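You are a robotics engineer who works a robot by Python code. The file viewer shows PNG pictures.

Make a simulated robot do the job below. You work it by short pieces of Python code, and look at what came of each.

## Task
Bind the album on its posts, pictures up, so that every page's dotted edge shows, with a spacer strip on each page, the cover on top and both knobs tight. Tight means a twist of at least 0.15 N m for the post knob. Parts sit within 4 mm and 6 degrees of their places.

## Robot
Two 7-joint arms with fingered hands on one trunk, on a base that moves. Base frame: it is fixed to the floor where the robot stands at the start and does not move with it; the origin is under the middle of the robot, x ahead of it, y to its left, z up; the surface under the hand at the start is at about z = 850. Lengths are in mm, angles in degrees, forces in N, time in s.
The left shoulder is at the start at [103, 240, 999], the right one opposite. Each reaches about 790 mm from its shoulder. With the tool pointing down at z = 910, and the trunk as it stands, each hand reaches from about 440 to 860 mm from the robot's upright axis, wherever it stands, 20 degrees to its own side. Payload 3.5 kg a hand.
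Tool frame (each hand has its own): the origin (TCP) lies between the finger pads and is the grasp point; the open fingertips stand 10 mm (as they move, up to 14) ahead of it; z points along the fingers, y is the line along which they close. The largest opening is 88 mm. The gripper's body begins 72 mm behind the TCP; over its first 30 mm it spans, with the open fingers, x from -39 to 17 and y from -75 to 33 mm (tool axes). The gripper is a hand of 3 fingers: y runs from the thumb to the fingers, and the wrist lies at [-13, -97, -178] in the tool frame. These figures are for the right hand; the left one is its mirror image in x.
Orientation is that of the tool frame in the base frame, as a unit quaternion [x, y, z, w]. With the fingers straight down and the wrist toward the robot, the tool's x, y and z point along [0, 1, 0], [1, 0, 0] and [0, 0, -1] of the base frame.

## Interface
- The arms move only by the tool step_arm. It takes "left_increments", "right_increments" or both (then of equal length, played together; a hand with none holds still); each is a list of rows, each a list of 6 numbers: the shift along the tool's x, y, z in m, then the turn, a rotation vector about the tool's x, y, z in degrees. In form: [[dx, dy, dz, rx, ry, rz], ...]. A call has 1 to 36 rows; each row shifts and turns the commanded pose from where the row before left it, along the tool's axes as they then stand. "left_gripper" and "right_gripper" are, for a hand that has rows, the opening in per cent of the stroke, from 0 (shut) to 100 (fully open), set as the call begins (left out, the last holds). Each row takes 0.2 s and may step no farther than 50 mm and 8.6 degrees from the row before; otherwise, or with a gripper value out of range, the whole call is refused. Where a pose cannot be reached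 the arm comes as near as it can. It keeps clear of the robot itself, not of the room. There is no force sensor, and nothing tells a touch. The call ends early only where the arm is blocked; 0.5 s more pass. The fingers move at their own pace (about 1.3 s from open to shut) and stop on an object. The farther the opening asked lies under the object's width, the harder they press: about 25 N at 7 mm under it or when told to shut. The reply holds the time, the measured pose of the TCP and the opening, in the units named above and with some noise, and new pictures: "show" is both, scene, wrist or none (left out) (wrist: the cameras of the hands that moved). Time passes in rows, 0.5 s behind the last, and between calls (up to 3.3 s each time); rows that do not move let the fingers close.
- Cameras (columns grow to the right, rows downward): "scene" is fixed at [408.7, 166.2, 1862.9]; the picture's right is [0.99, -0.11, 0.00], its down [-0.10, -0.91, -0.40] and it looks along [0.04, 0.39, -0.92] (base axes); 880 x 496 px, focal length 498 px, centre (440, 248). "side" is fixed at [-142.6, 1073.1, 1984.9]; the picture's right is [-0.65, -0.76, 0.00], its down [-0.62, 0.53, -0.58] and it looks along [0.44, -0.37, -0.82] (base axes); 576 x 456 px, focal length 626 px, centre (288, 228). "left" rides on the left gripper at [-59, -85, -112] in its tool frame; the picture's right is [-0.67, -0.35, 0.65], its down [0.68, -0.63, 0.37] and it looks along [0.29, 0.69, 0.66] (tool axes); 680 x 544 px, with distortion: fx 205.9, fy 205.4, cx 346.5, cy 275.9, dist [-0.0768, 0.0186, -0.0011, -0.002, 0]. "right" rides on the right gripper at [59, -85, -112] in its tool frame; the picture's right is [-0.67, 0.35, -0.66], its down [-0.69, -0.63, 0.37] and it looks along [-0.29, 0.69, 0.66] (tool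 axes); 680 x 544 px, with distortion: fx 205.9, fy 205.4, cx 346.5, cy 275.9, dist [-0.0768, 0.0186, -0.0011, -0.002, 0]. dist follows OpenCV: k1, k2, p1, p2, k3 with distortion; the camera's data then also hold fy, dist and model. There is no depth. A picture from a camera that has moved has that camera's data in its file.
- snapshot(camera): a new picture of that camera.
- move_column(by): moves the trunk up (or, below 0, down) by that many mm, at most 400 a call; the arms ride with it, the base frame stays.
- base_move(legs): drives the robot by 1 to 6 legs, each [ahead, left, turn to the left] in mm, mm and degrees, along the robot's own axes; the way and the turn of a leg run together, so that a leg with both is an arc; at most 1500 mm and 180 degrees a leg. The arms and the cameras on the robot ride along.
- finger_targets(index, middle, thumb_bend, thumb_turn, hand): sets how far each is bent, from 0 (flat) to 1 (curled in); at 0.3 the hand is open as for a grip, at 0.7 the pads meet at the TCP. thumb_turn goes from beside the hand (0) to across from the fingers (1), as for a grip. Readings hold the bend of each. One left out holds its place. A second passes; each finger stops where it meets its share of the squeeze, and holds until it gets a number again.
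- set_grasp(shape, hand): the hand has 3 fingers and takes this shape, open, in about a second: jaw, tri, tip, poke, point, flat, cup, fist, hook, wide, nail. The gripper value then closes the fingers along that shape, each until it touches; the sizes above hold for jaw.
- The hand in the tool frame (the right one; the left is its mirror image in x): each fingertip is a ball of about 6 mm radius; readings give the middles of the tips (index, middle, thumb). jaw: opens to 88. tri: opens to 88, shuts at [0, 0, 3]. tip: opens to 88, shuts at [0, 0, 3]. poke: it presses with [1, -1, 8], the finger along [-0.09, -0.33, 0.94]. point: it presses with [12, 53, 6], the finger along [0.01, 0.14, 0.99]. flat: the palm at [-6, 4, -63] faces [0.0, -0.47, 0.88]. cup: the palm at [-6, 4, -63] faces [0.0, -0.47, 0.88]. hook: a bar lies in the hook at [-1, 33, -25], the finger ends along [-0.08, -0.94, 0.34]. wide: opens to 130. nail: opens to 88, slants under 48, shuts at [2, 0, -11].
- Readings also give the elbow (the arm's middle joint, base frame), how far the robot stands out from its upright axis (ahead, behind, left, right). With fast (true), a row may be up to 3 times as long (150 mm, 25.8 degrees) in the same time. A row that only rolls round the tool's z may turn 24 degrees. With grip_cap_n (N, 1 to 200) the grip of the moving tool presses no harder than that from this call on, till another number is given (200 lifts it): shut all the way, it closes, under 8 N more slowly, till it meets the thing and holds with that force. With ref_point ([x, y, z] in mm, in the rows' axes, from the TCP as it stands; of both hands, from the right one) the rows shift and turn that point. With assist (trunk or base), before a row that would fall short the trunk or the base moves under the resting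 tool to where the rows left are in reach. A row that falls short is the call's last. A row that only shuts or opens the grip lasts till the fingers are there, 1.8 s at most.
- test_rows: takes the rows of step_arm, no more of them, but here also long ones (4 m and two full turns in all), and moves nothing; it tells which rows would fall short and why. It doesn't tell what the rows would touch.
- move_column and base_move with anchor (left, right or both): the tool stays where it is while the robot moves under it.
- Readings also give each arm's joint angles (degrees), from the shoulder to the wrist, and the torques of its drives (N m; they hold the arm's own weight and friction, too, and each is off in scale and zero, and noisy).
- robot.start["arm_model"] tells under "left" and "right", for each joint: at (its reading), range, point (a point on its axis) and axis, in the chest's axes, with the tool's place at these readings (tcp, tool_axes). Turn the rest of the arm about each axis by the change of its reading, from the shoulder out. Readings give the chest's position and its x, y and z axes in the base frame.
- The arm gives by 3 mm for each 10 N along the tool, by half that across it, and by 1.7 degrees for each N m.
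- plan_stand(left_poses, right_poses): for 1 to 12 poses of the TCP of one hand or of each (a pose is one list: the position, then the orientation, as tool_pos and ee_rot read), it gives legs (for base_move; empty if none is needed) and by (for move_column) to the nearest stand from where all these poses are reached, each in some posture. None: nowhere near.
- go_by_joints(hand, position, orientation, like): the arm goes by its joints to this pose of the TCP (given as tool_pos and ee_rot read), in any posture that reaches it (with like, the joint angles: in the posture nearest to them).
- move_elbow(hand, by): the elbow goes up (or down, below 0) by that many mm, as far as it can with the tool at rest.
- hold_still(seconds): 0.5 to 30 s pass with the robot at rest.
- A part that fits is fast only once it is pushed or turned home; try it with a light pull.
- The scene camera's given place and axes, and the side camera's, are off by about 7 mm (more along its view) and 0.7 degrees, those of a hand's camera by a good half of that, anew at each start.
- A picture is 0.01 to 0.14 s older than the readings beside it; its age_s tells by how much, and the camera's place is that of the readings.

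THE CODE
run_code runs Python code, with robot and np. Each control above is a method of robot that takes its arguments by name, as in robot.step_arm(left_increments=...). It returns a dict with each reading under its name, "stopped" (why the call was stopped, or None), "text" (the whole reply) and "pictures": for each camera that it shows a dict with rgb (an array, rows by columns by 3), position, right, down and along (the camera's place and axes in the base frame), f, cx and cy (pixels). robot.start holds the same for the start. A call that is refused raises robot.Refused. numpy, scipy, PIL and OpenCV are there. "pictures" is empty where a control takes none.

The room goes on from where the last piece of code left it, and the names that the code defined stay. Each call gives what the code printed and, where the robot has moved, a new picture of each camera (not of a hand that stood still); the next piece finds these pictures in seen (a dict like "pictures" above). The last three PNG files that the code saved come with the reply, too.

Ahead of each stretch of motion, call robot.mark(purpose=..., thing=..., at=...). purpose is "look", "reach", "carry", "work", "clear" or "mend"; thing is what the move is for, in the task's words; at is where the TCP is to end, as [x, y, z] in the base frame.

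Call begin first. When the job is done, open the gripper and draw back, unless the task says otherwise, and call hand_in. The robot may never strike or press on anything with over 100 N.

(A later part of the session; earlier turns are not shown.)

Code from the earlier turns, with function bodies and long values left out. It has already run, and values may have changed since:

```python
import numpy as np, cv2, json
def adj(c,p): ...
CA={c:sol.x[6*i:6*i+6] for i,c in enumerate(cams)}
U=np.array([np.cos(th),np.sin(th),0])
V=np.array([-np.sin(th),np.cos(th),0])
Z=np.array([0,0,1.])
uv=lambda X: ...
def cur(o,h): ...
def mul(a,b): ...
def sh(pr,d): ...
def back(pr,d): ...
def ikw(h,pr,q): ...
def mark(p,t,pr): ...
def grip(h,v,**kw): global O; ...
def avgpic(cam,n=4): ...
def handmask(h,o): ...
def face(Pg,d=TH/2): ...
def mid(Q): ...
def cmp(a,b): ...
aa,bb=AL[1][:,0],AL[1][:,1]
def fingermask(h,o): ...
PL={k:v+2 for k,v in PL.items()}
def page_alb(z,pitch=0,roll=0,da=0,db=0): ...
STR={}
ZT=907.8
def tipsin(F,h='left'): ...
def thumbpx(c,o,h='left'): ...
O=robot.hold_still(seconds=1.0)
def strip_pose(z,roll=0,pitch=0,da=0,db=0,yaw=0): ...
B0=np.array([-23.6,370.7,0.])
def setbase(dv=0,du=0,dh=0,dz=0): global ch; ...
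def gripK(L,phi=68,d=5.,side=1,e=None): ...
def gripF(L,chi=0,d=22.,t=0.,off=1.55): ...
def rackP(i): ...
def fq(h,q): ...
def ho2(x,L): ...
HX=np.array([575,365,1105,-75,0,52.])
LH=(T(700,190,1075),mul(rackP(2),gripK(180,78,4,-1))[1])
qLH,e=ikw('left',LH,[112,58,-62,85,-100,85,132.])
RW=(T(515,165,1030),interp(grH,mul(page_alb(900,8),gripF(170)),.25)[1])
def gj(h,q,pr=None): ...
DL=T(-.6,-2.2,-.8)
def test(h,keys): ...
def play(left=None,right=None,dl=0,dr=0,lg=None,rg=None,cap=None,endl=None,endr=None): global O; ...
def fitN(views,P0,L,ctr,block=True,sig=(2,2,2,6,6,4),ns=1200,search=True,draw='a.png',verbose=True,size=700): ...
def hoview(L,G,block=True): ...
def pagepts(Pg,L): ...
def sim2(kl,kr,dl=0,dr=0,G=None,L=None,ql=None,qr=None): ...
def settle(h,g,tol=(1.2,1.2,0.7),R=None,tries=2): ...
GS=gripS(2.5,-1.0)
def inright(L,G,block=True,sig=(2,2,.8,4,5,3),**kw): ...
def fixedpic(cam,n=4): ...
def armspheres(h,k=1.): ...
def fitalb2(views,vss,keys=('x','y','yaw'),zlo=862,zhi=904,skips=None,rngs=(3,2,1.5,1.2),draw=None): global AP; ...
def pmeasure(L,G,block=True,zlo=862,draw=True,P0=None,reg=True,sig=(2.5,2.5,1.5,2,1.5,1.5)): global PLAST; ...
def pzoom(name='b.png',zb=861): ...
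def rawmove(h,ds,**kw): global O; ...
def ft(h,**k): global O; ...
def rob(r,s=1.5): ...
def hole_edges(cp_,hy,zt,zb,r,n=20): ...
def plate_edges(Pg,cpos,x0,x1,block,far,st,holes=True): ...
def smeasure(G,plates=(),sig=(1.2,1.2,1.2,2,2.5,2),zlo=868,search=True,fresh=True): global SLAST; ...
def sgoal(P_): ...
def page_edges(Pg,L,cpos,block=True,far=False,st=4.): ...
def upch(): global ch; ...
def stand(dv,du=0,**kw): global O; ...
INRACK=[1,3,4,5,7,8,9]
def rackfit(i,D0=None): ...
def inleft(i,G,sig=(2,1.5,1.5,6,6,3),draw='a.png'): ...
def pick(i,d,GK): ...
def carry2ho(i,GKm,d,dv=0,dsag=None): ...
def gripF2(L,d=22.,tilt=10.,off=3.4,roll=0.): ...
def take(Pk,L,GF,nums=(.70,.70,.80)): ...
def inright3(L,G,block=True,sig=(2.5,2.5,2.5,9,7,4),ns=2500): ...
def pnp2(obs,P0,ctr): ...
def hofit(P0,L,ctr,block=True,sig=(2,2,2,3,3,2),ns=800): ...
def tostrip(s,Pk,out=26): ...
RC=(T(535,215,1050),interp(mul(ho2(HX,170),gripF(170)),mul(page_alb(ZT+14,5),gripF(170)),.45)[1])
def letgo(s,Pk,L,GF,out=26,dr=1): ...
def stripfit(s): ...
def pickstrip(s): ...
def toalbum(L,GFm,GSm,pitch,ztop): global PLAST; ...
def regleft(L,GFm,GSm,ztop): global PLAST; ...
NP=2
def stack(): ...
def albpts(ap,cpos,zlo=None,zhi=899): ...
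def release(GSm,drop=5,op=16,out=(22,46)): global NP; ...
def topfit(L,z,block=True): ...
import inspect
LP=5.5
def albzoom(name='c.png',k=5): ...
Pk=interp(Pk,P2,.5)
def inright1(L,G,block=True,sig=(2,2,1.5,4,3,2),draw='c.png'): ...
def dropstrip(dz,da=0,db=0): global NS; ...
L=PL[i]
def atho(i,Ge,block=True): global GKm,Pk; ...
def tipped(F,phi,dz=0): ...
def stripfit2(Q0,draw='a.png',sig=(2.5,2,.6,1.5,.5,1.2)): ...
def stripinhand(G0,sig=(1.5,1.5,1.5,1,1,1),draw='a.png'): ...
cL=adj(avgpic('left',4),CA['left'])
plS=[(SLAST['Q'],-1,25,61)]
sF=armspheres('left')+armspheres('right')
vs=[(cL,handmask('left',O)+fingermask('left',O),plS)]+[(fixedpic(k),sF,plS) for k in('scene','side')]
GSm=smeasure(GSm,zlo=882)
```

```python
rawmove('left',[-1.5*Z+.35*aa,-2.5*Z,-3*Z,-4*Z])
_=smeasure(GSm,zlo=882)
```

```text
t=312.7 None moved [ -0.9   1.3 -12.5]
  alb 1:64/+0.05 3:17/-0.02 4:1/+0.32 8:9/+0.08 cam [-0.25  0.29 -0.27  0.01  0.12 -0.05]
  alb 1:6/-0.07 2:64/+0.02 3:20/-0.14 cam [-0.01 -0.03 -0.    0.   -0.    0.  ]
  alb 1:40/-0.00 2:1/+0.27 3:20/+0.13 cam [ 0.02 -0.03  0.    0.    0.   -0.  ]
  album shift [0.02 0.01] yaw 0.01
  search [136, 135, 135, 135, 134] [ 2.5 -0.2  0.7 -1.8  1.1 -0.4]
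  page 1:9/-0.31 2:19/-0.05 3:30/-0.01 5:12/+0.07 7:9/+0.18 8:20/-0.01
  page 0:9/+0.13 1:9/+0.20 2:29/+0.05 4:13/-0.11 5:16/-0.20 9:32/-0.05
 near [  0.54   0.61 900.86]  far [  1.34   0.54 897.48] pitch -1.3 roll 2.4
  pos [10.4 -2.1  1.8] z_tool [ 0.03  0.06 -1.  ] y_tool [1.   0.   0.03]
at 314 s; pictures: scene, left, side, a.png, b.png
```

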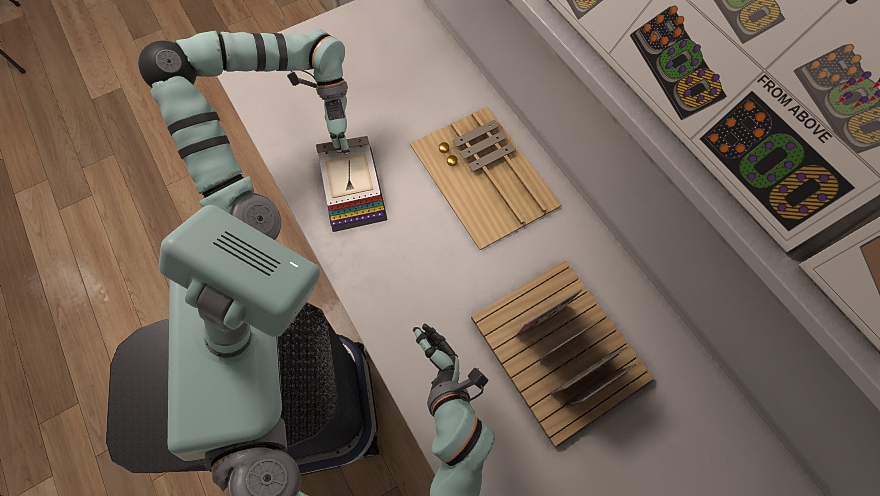

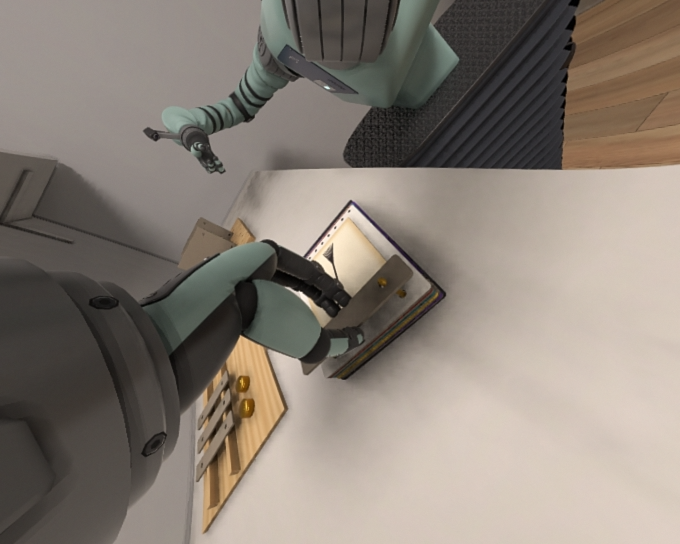

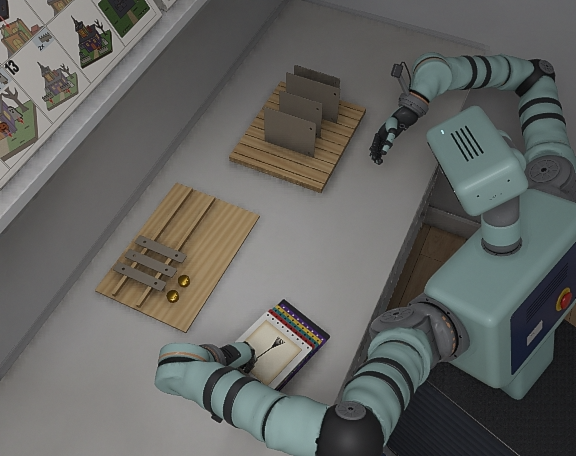

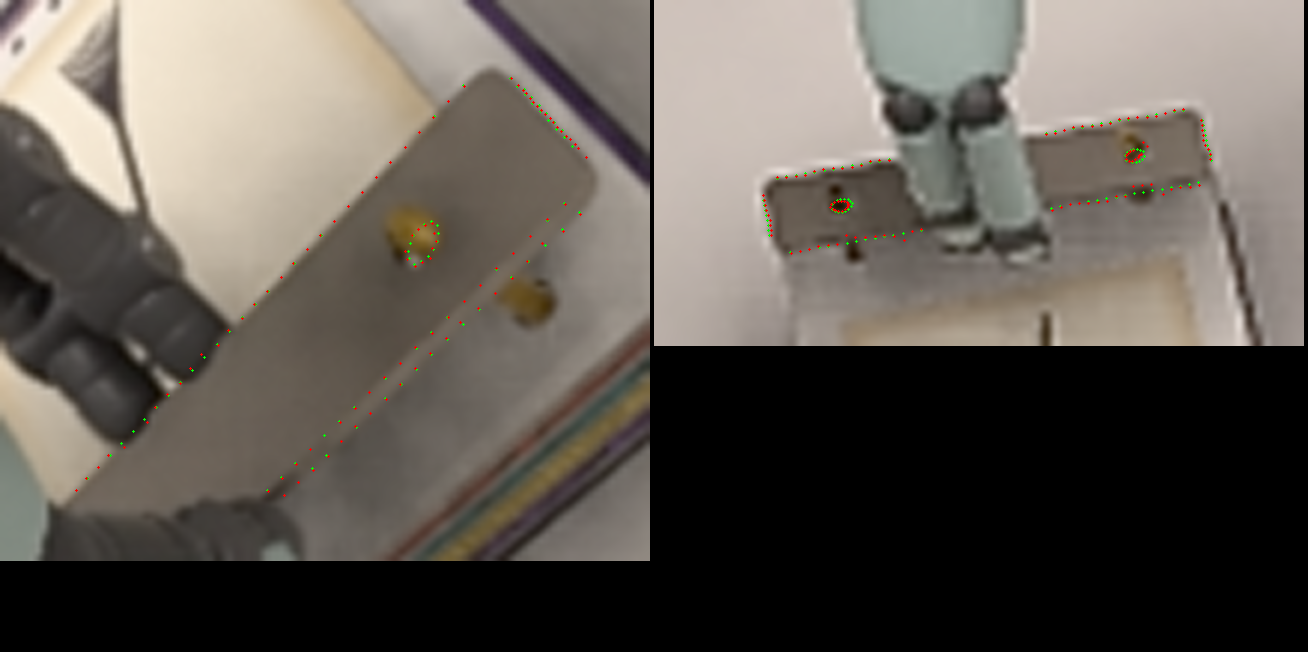

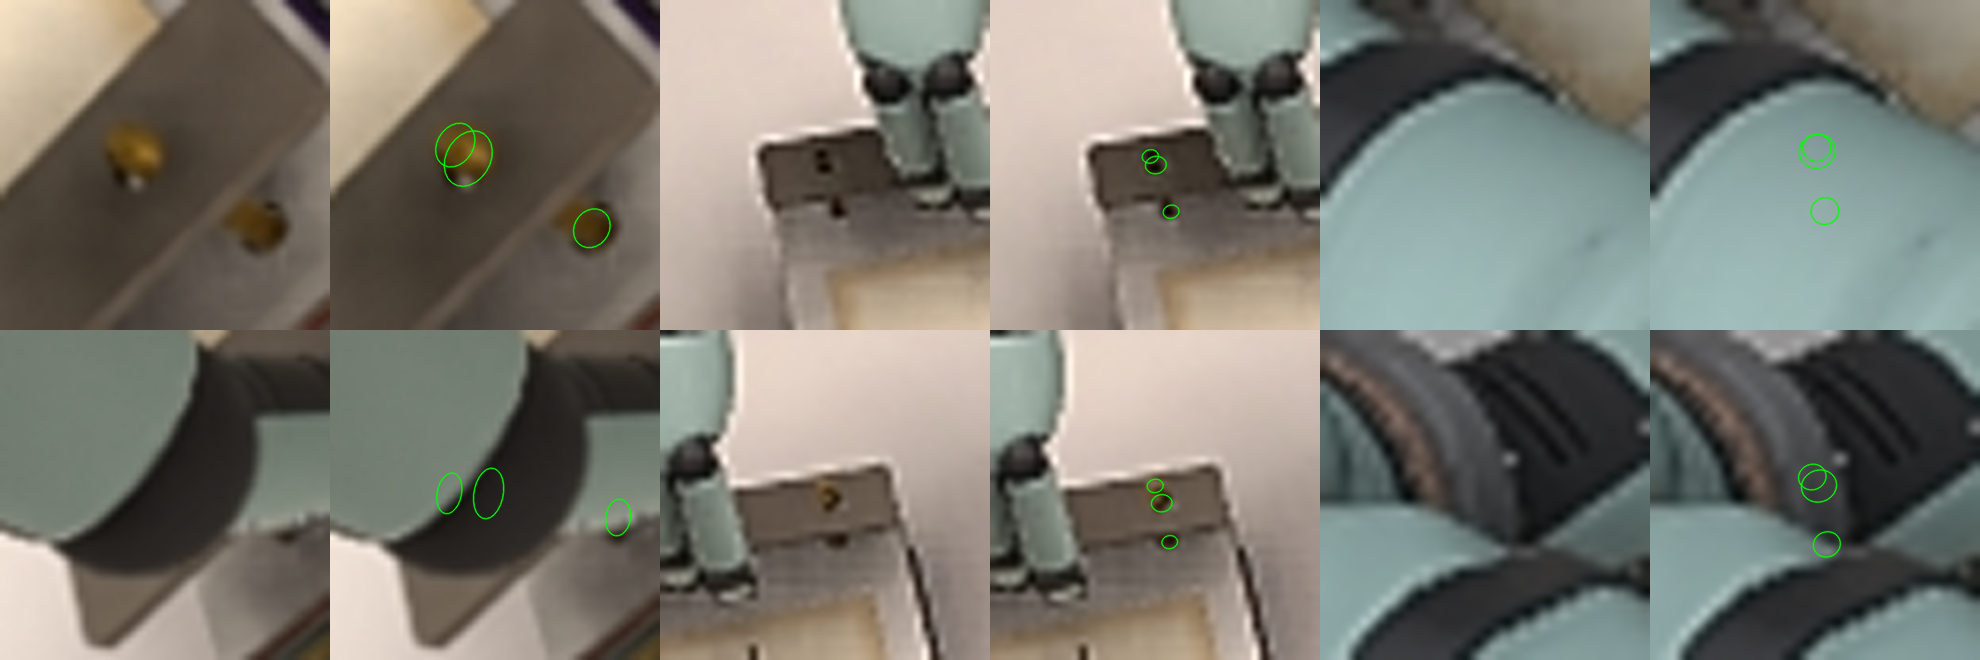

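```python
dropstrip(12,-.8,-.5)
```

```text
t=314.8 None moved [  0.3  -2.2 -10.7]
t=316.1 None [589.94 662.45 893.7 ] open 26.8 [[-5.8, 20.1, 3.5], [9.4, 19.9, 3.9], [-0.4, -20.9, 3.6]] [0.57, 0.57, 0.58, 1.0]
t=317.9 left rows 6/6 err [ 1.3  0.5 -0.6] [ 0.  -0.1 -0. ] open 27.4 q [63, 134, -44, 100, -53, 110, 54]
at 318 s; pictures: scene, left, side, c.png
```

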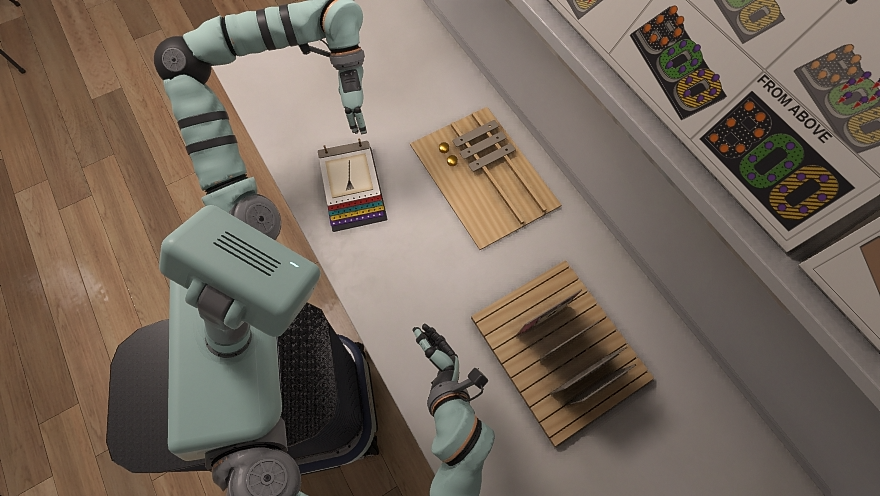

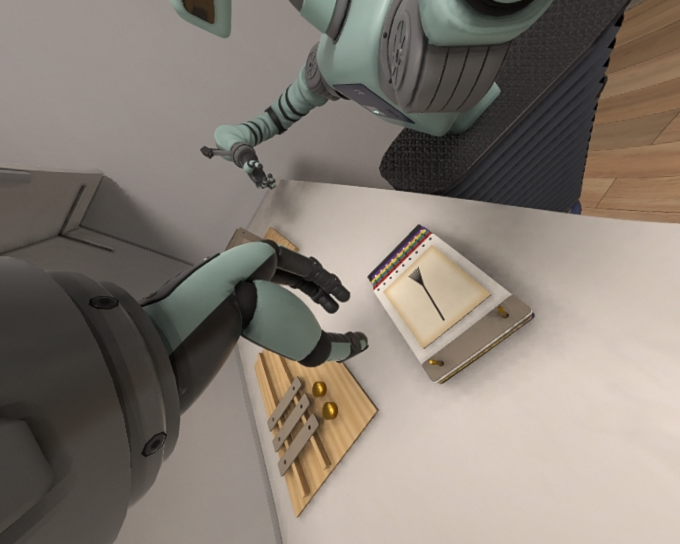

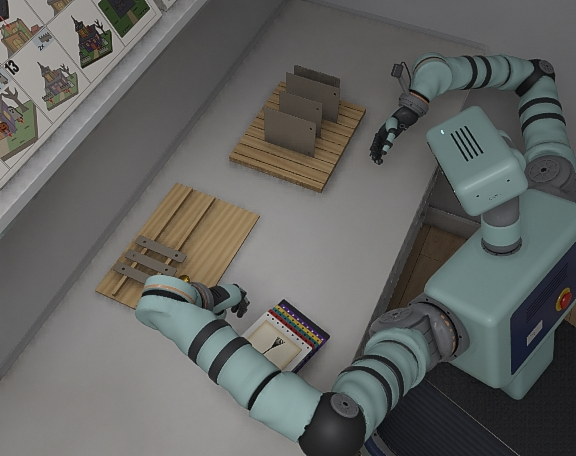

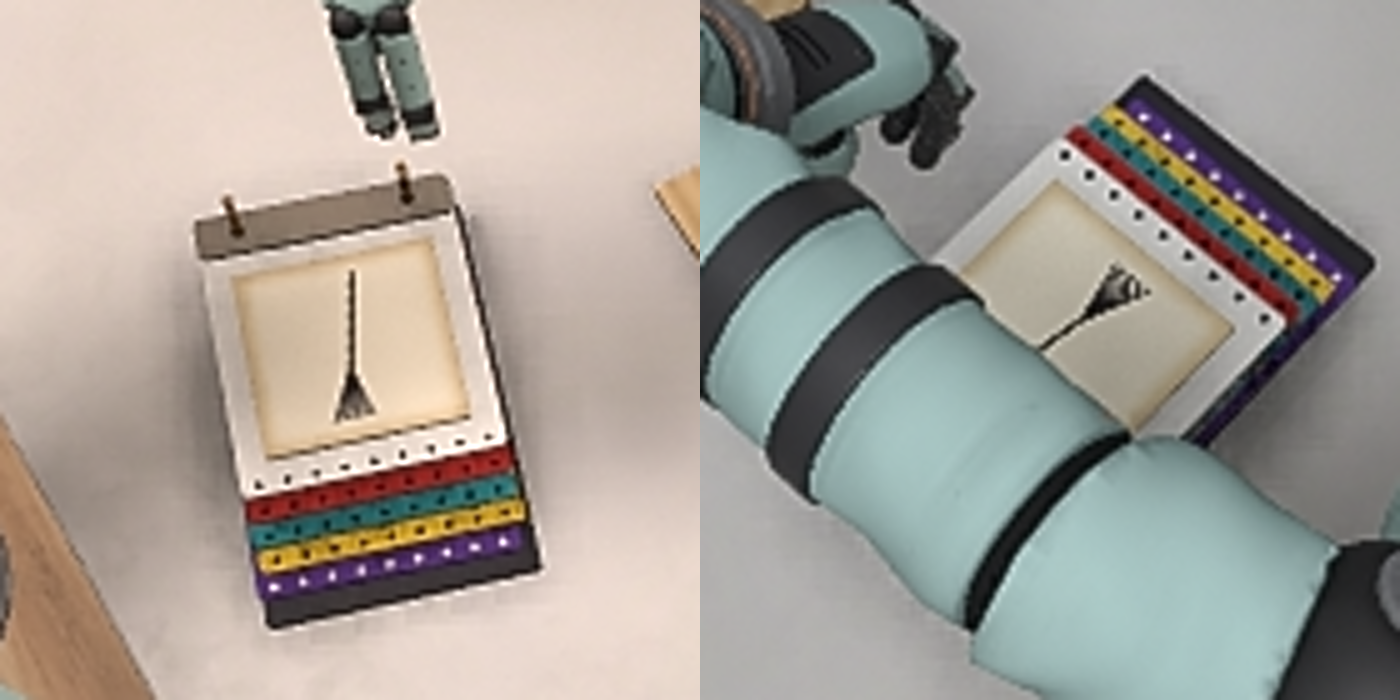

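```python
print(uv(RW[0]),uv(RC[0]),HX,[uv(rackP(j)[0]).round().tolist() for j in INRACK],O['robot x, y, heading'],uv(np.array([*O['robot x, y, heading'][:2],0])-B0))
qL0=np.array([66,140,-68,110,-48,94,42.]); qR0=np.array([124,10,-79,100,-129,46,29.])
for dv in(5,15,25,35):
    setbase(dv)
    ql,e=ikw('left',mul(strip_pose(900),GS),qL0); s_='dv %d left %s %.1f |'%(dv,fq('left',ql),e)
    for L_,zu,pt in((140,881,14),(120,892,15),(110,897,14)):
        qr,e=ikw('right',mul(page_alb(zu+3.5,pt),gripF(L_,d=22 if L_>110 else 12)),qR0); s_+=' %d:%s'%(L_,fq('right',qr))
    print(s_)
upch()
```

```text
[ 515.  165. 1030.] [ 535.  215. 1050.] [ 575.  365. 1105.  -75.    0.   52.] [[687.0, 90.0, 916.0], [698.0, 30.0, 916.0], [680.0, -37.0, 916.0], [693.0, -69.0, 916.0]] [-25.8, 375.6, 5.3] [0.08 5.37 0.  ]
dv 5 left [66, 138, -70, 112, -47, 90, 43] m9 0.0 | 140:[131, 3, -81, 85, -100, 49, 9] m26 120:[133, 0, -81, 78, -95, 51, 4] m23 110:[133, 0, -80, 79, -96, 50, 5] m23
dv 15 left [66, 138, -69, 113, -46, 88, 45] m9 0.0 | 140:[130, 5, -81, 87, -101, 49, 10] m28 120:[133, 1, -81, 80, -95, 50, 5] m24 110:[132, 2, -80, 81, -97, 50, 6] m25
dv 25 left [66, 138, -68, 115, -46, 87, 48] m9 0.0 | 140:[130, 7, -81, 89, -101, 49, 10] m30 120:[132, 3, -81, 83, -96, 50, 5] m26 110:[132, 4, -81, 84, -97, 49, 6] m27
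dv 35 left [66, 138, -67, 116, -45, 85, 50] m9 0.0 | 140:[129, 9, -82, 91, -101, 49, 10] m32 120:[132, 5, -81, 85, -97, 50, 6] m28 110:[131, 6, -81, 86, -98, 49, 7] m29
at 318 s; pictures: none, as the robot has not moved
```

```python
i=7; L=PL[i]; GK=gripK(L,78,3.6,-1); gK=sh(mul(rackP(i),GK),DL)
mark('reach','page',gK); print(uv(gK[0]))
gj('left',qLH,LH); stand(-85)
kk=[sh(gK,62*Z-15*U+14*V),(sh(gK,24*Z-2*U),25,7)]
if test('left',kk+[gK]):
    play(left=kk,lg=19,cap=200)
    d=rackfit(i)
```

```text
[754.68 -39.02 971.1 ]
t=320.3 None left [122.8, 55.8, -60.7, 85.7, -103.3, 90.4, 142.9] [ 699.2  189.1 1074.3] elb [ 617.  542. 1130.]
t=322.0 None base [ -4.2 -91.8   0. ] 4.6 fk check [[-5.0, 0.0, -4.0], [-4.0, -2.0, -0.0]]
left every row is in reach
t=324.4 left rows 7/7 err [-0.2  2.1 -0.8] [-0.2 -0.   0.1] open 16.3 q [121, 28, -66, 51, -106, 80, 133]
  search [76, 76, 76, 76, 76] [ 0.4 -0.3  1.4  0.4  0.1 -0.1]
  page 0:13/-0.61 2:27/-0.32 3:19/-0.01 4:9/+0.05 6:20/+0.18 8:24/+0.17
 top [754.9 -40.1 974.9] vs map [-0.4 -2.1 -0.6] lean 1.5
at 324 s; pictures: scene, right, left, side, a.png
```

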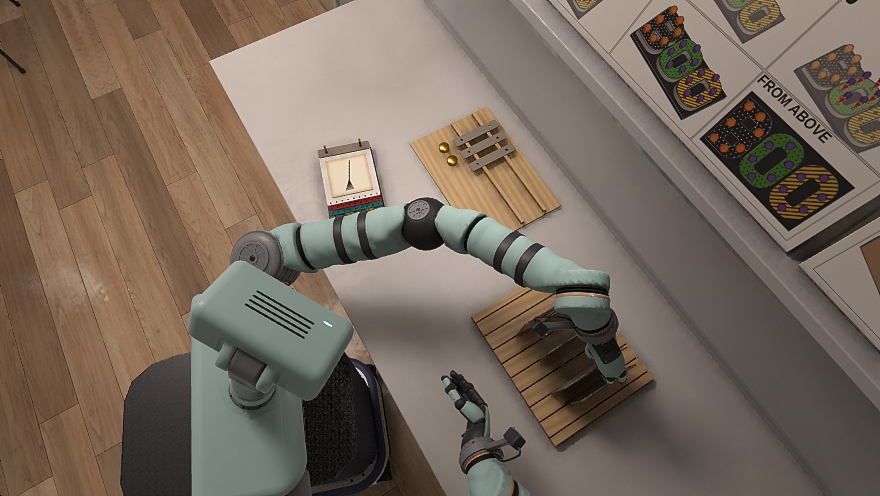

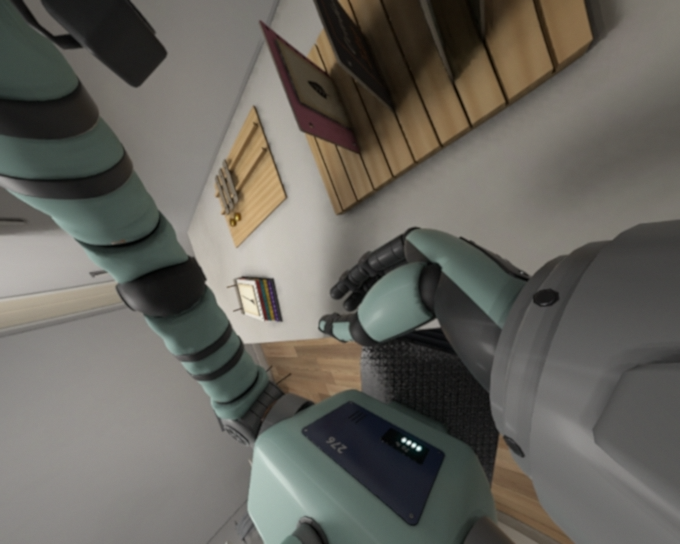

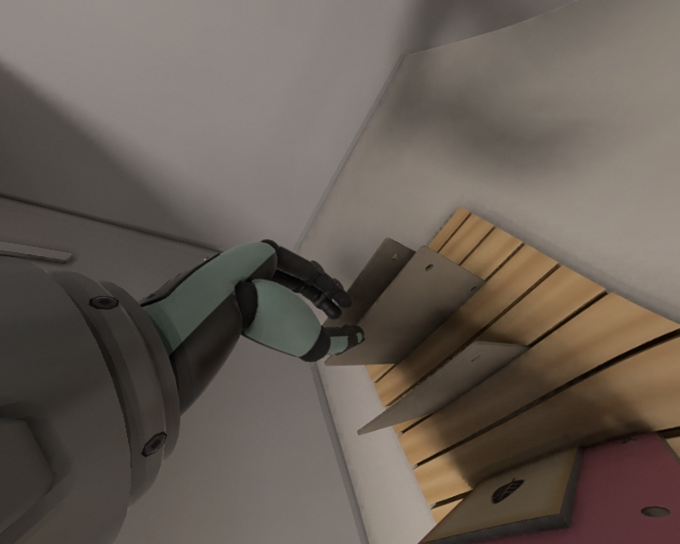

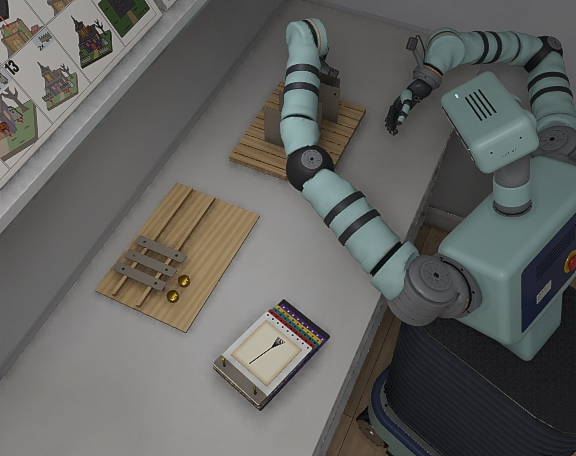

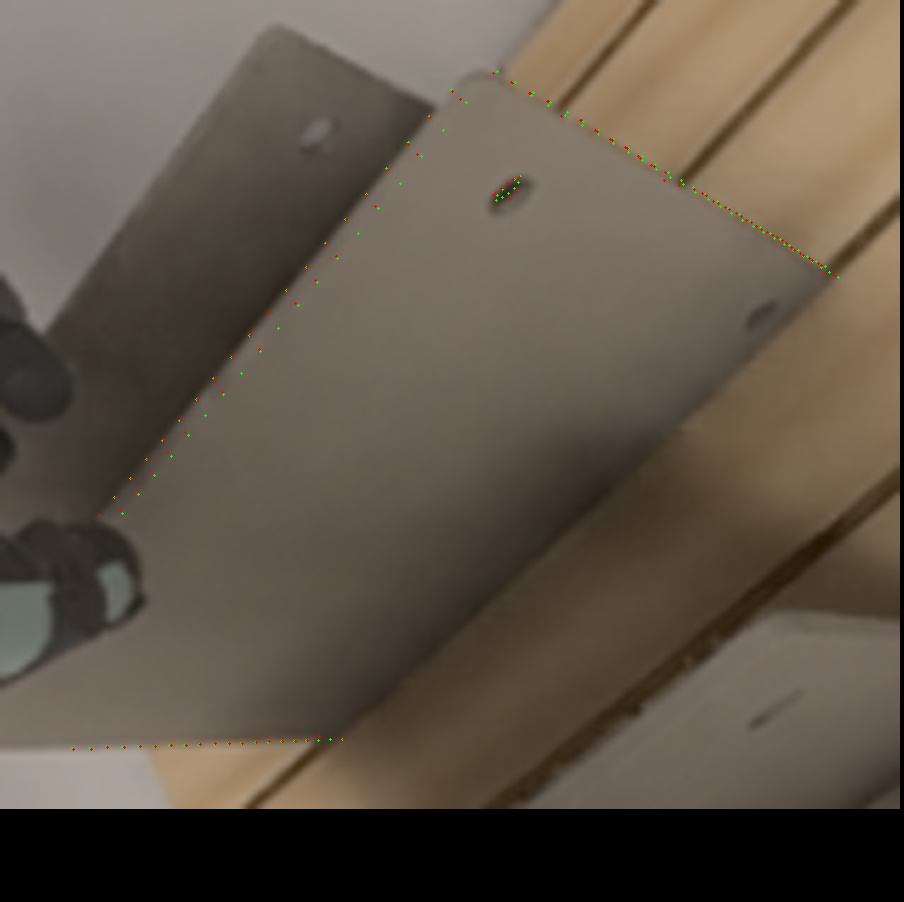

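```python
def pick(i,d,GK):
    g=sh(mul(rackP(i),GK),d); play(left=[(sh(g,-.6*Z),12,5)]); settle('left',g,tol=(4,2.8,2.2),tries=1); grip('left',0); a=cur(O,'left'); print('  depth',(g[0]-a[0])[2].round(1))
    mark('carry','cover' if i==5 else 'page',mul(ho2(HX,PL[i]),GK)); play(left=[(sh(a,24*Z+1*V),12,5)]); print(O['left_fingertips']); INRACK.remove(i); return inleft(i,GK)
d[2]=-.2
GKm=pick(i,d,GK)
kl,pre,Ge=carry2ho(i,GKm,d,-92,dsag=2.5); test('left',kl)
```

```text
t=325.7 left rows 4/4 err [-0.4 -0.6 -0.8] [ 0.5  0.1 -0. ] open 16.3 q [119, 28, -66, 52, -107, 78, 135]
t=327.1 None [754.52 -39.92 970.1 ] open 0.0 [[-5.5, 3.0, 2.8], [7.8, 4.0, 3.3], [-1.1, -4.6, 1.9]] [0.71, 0.71, 0.7, 1.0]
  depth 1.6
t=328.4 left rows 4/4 err [1.6 0.1 2.8] [ 0.  -0.1  0. ] open 0.0 q [122, 28, -66, 48, -106, 81, 132]
[[-4.7, 3.8, 2.7], [11.2, 2.6, 3.6], [-1.1, -4.6, 1.9]]
  search [101, 101, 100, 100, 99] [1.  0.2 0.7 4.9 7.7 1. ]
  page 0:17/-0.29 1:32/-0.03 2:28/-0.04 3:28/-0.09 4:10/+0.08 5:6/-0.20 6:18/+0.37
 in left pos [74.4 55.6 -0.9] z_tool [ 0.18 -0.98  0.12] y_tool [-0.13  0.09  0.99] [[684, -38, 880], [823, -20, 884], [821, -32, 1003], [682, -50, 999]]
gap [116, 118, 124, 125, 123, 115, 116, 124, 135, 146, 158, 169, 172, 178, 185, 195, 206, 219, 218, 197, 165, 134, 108, 96]
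err 0 margins 31 21 J4min 45 [88, 56, -24, 74, -51, 133, 68] m31 [105, 49, -47, 97, -74, 69, -93] m47
 lowest corner [880.0, 890.0, 912.0, 940.0, 973.0, 1001.0, 1015.0, 1018.0, 1017.0, 1017.0, 1018.0, 1020.0, 1024.0, 1028.0, 1034.0, 1040.0, 1048.0, 1056.0, 1064.0, 1068.0]
left every row is in reach
at 328 s; pictures: scene, left, side, a.png
```

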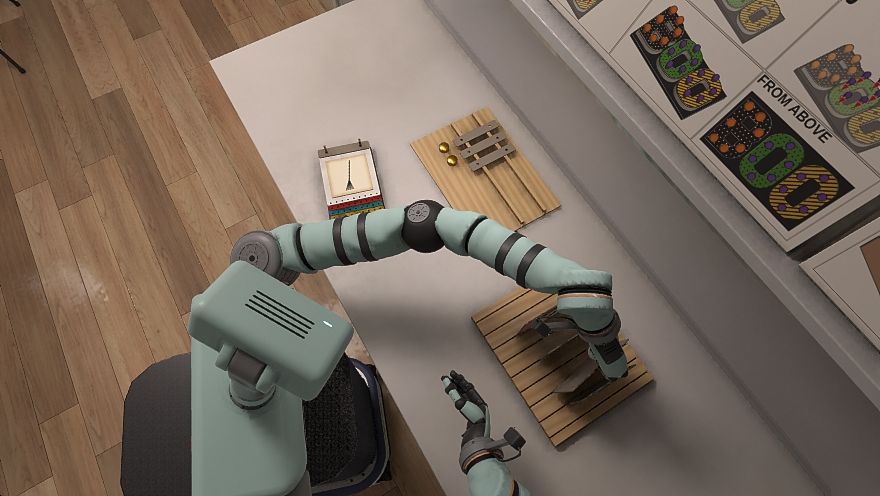

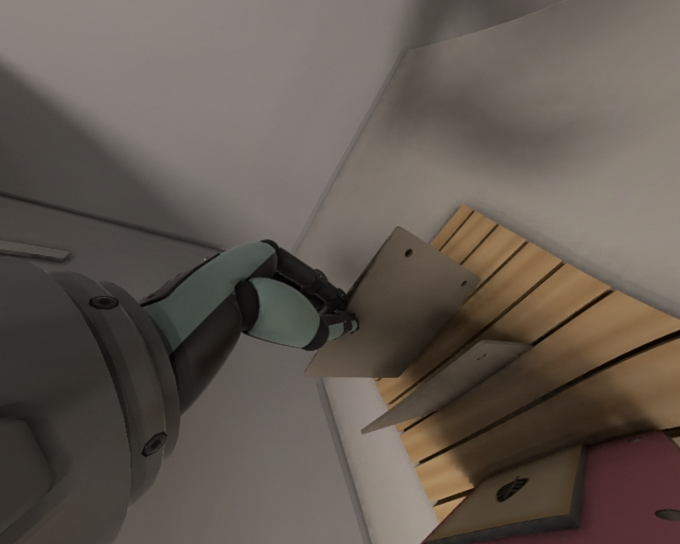

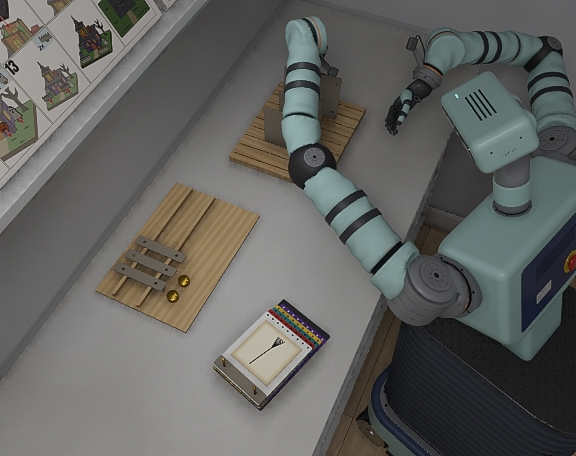

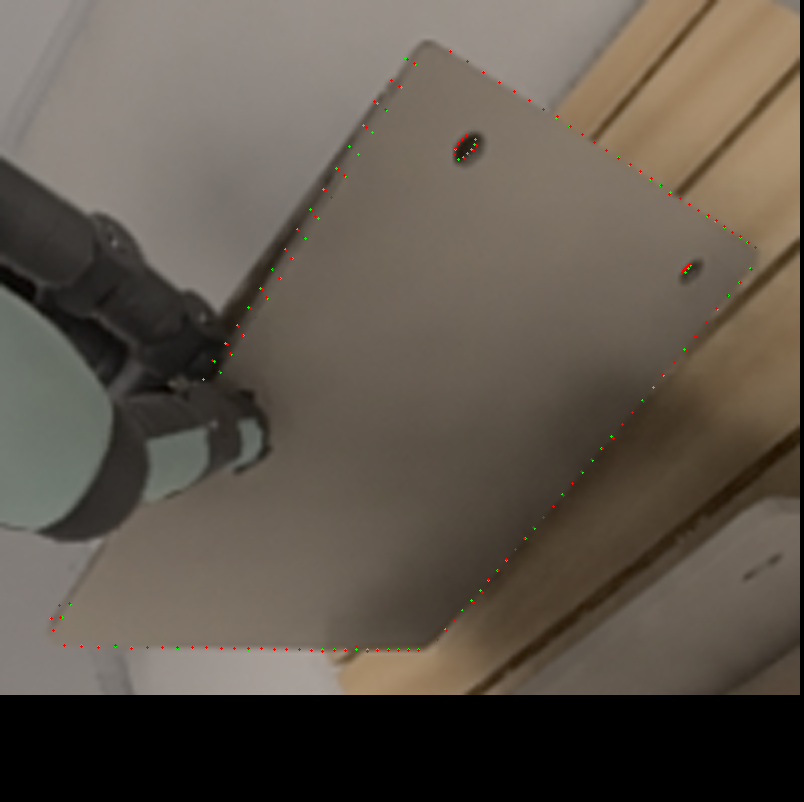

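```python
play(left=kl,right=[pre],dr=-2,rg=30); stand(22)
atho(i,Ge); GF=gripF(L,d=21); gr=mul(Pk,GF); print(cmp(cur(O,'right'),back(gr,58))); test('right',[back(gr,42),(gr,18,5)])
```

```text
t=334.1 left rows 19/23 err [-2.1 -0.9 -1.3] [0.2 0.1 0.3] open 0.0 q [88, 57, -24, 76, -49, 131, 69]
t=334.1 right rows 6/23 err [ 0.7  2.4 -1.5] [-0.1 -0.   0.1] open 24.9 q [104, 49, -46, 98, -75, 68, -92]
t=335.7 None base [ 2.8 26.3  0. ] 5.1 fk check [[-1.0, 5.0, 3.0], [-2.0, -5.0, -0.0]]
  search [128, 128, 128, 127, 127] [-0.7 -2.3 -0.1  1.3 -0.1 -0.2]
  page 0:20/-0.14 1:32/-0.03 2:28/+0.01 3:28/-0.01 4:13/+0.21 5:8/+0.44 6:18/+0.13
 in left pos [75.  56.8  0.1] z_tool [ 0.19 -0.96  0.18] y_tool [-0.12  0.16  0.98] [[518, 450, 1057], [554, 315, 1059], [640, 338, 1139], [604, 474, 1138]]
  search [371, 371, 370, 370, 369] [-0.8  1.1 -0.4  0.7 -0.3  0.5]
  page 0:19/+0.11 1:31/+0.19 2:28/+0.19 3:26/+0.38 4:13/+0.32 5:8/+0.20 6:17/+0.44
  page 0:7/+0.52 1:27/+0.06 2:24/-0.23 3:14/+0.08 9:5/+0.82 10:7/+0.60 11:17/+0.07 12:23/-0.49 13:14/+0.26
  page 1:33/+0.53 2:28/+0.50 4:12/+0.05 5:13/-0.64 6:22/-0.18 9:28/-0.73 10:13/+0.07 11:19/-0.38 12:23/+0.54 13:23/-0.24
 left vs all (array([-0.1 ,  1.33, -1.6 ]), array([-0.2 , -0.44, -0.12]))
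(array([-4.1 ,  0.21, -1.79]), array([-0.72,  0.05, -1.49]))
right every row is in reach
at 336 s; pictures: scene, right, left, side, b.png, a.png
```

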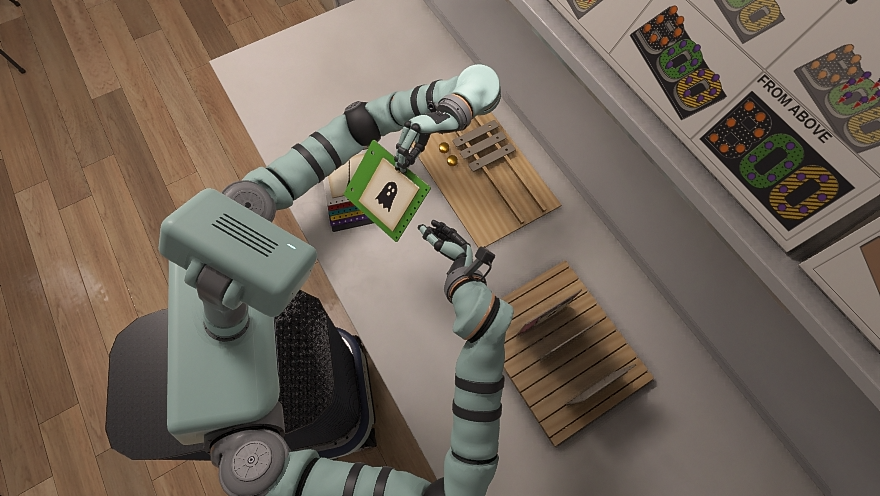

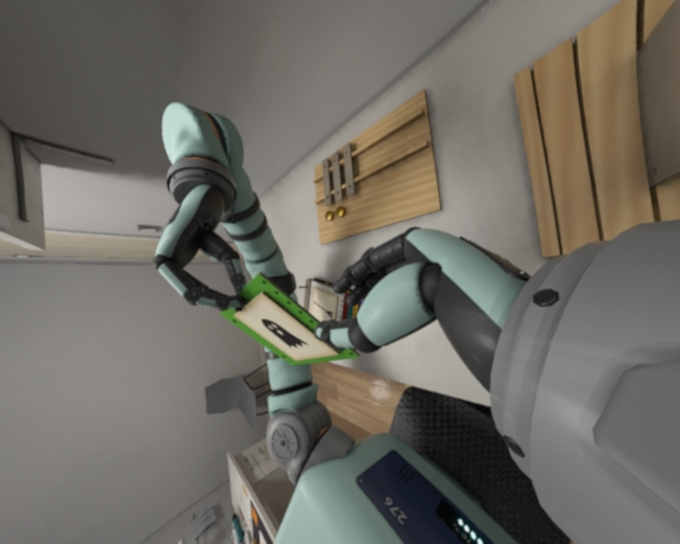

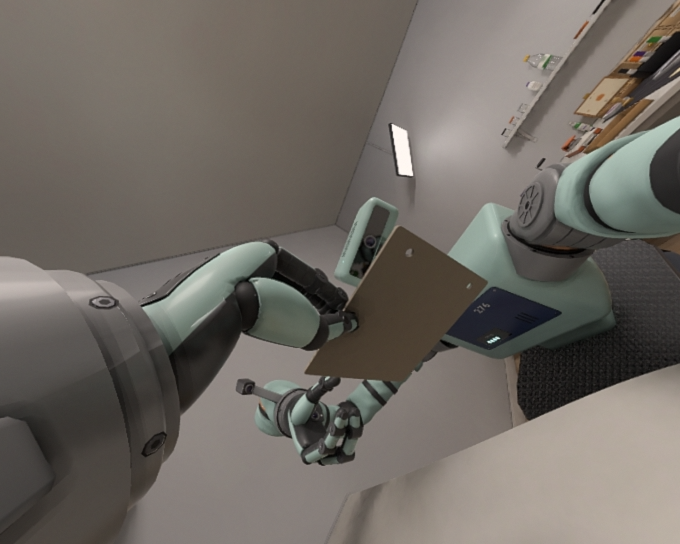

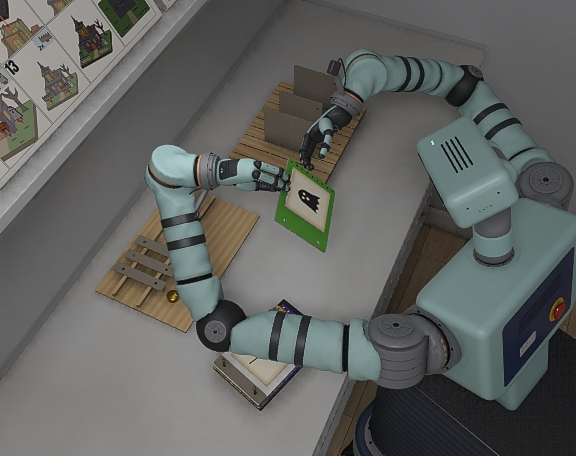

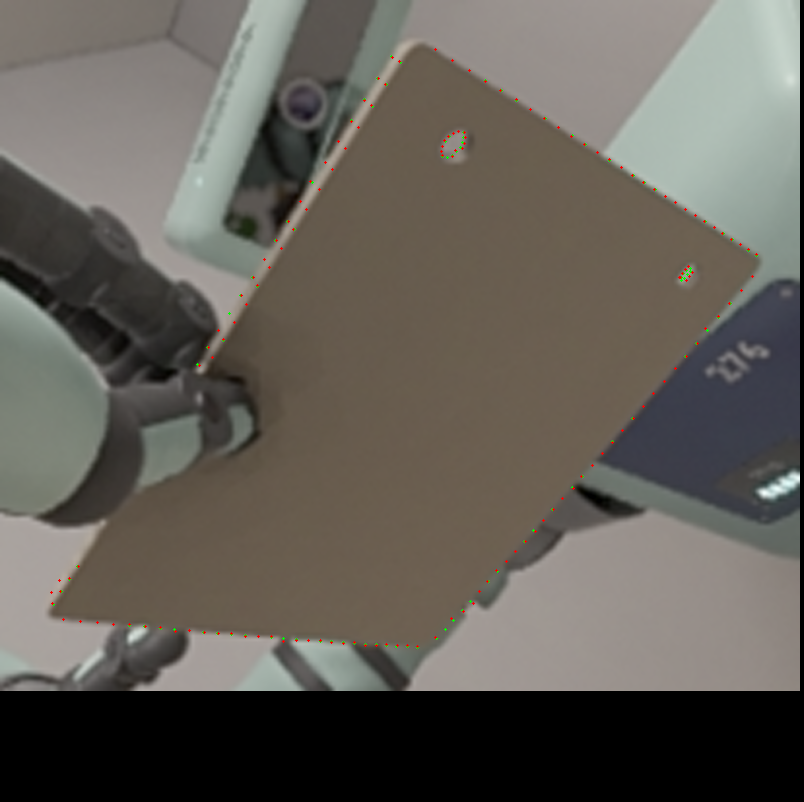

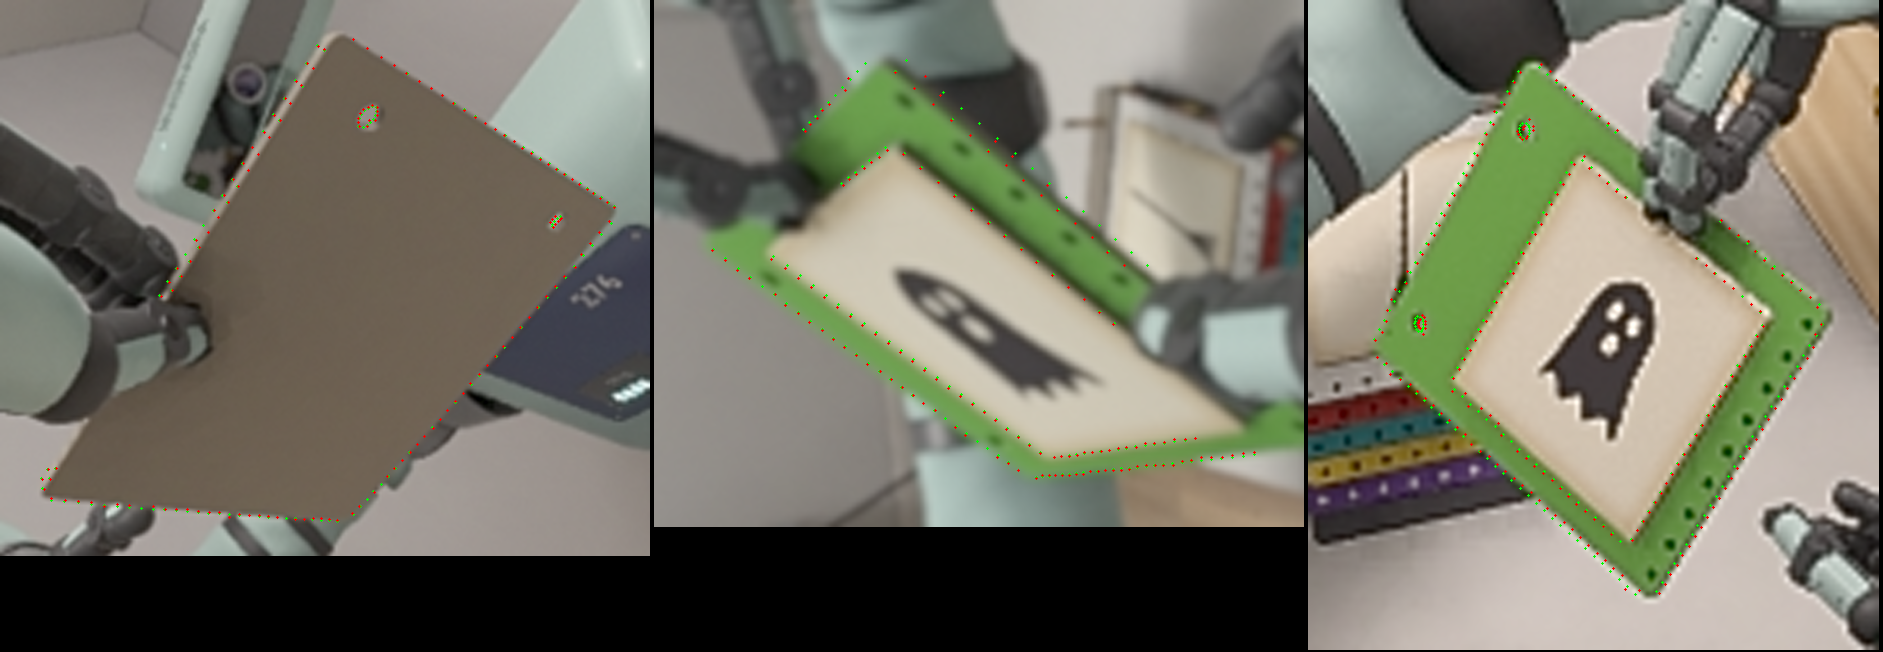

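```python
GF=gripF(L,d=22); gr=mul(Pk,GF); mark('reach','page',gr)
play(right=[back(gr,42),(gr,18,5)]); print(tipsin(Pk,'right'))
_=grip('right',0,grip_cap_n=14)
```

```text
t=337.0 right rows 4/4 err [ 0.1 -1.7 -0.1] [ 0.1 -0.2  0.1] open 24.9 q [108, 44, -49, 103, -81, 61, -80]
[[115.6, 4.6, -17.7], [116.6, -10.6, -17.0], [117.5, 0.4, 20.8]]
t=338.9 None [ 591.03  345.82 1099.4 ] open 0.0 [[6.1, 3.8, 4.3], [-8.1, 5.6, 3.0], [-0.3, -8.2, 3.4]] [0.67, 0.7, 0.69, 1.0]
at 339 s; pictures: scene, right, side
```

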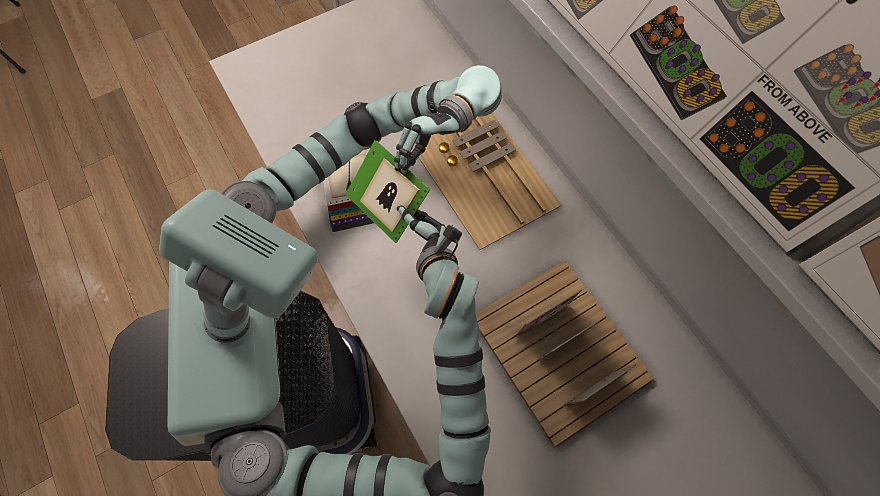

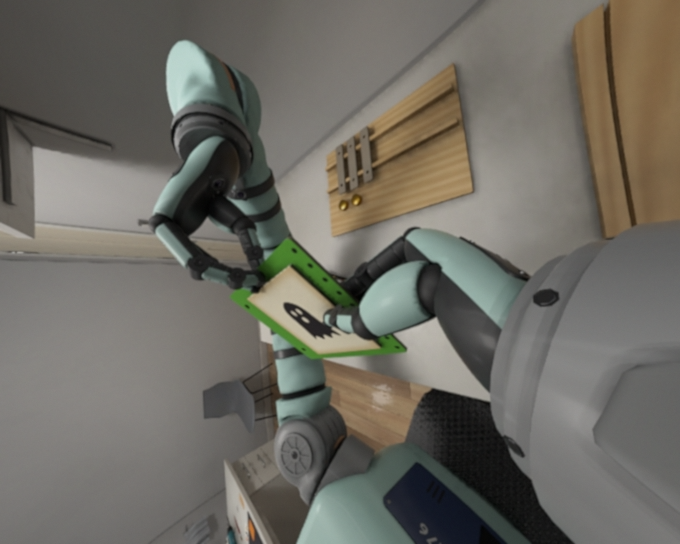

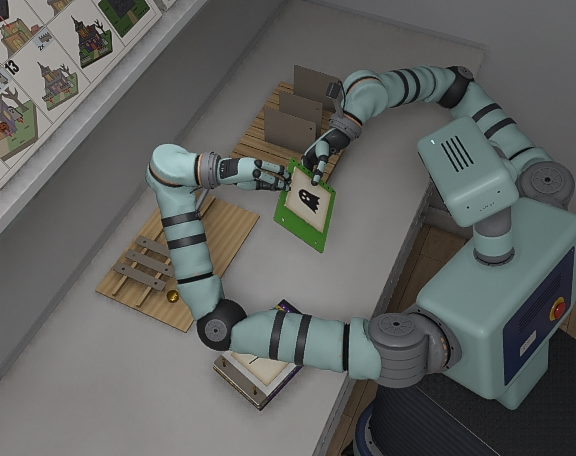

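```python
RC0=RC; RW0=RW; RC=sh(RC0,25*V); RW=sh(RW0,25*V); LH0=LH
s=4
letgo(s,Pk,L,GF)
G1=inright1(L,GF,sig=(2,2,1.5,6,4,3)); 
Qs=stripfit2(STR[s],sig=(1.5,1.5,.8,.4,.4,.7))
c=adj(avgpic('left',4),CA['left'])
for k in(s,s-1):
    Q=face(fitN([(c,thumbpx(None,O),1.)],mid(STR[k]),'strip',(12,0,0),False,sig=(1.5,1.5,1.,.3,.3,.7),ns=800,draw=None,verbose=False)); print(k,uv(Q[0]+12*Q[1][:,0]).round(1),cmp(STR[k],Q))
```

```text
gap [-7, -6, 12, 32, 46, 64, 83, 102, 122, 144, 163, 166, 167, 168, 169, 170, 170, 169, 169]
err 0 margins 25 22 J4min 54 [90, 67, -48, 54, -99, 102, 84] m52 [95, 68, -44, 122, -75, 64, -61] m22
left every row is in reach
t=340.3 None [ 620.99  398.72 1136.1 ] open 28.3 [[-5.3, 20.3, 4.5], [9.3, 19.8, 2.5], [-0.2, -20.2, 1.8]] [0.57, 0.57, 0.57, 1.0]
t=344.7 left rows 18/18 err [ 0.5 -0.3 -0.2] [0.2 0.1 0. ] open 28.7 q [90, 69, -49, 57, -97, 101, 86]
t=344.7 right rows 7/18 err [ 0.3  0.4 -1.5] [-0.1  0.3 -0.3] open 0.0 q [95, 68, -43, 124, -75, 63, -59]
[[7.4, 3.5, 3.7], [-9.9, 6.4, 3.2], [0.9, -8.1, 3.3]]
  search [142, 142, 142, 142, 142] [-1.4 -0.8  1.7  6.3 -0.3 -1.7]
  page 0:32/-0.12 1:23/+0.03 2:28/+0.14 3:12/-0.06 6:32/+0.25 9:2/+0.61 10:21/-0.40 11:13/+0.12 12:23/-0.21 13:10/+0.51
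 in right pos [119.1   0.8  -0.3] z_tool [-1.   -0.03 -0.  ] y_tool [ 0.   -0.11 -0.99] [[115.2, 7.6, -4.6], [116.3, -9.9, -5.5], [115.7, 2.5, 7.7]]
  search [164, 164, 164, 163, 163] [ 0.5  1.5  0.4 -0.   0.  -0.1]
  page 1:9/-0.12 2:27/-0.04 3:30/-0.00 5:14/+0.05 7:9/+0.21 8:22/-0.04
  page 0:9/+0.68 2:26/+0.27 5:14/+0.15 7:9/+0.25 9:27/+0.31
  page 3:29/-0.21 5:16/+0.24 7:9/+0.31 8:11/+0.75
 strip [882.9 469.3 870.7] (array([ 0.24,  1.83, -0.89]), array([ 0.13, -0.27, -0.08]))
4 [882.9 469.8 871.5] (array([-0.28,  1.79, -0.02]), array([ 0.16,  0.03, -0.1 ]))
3 [884.6 507.9 869.4] (array([ 1.46,  2.68, -2.07]), array([ 0.05, -0.01, -0.18]))
at 345 s; pictures: scene, right, left, side, c.png, a.png
```

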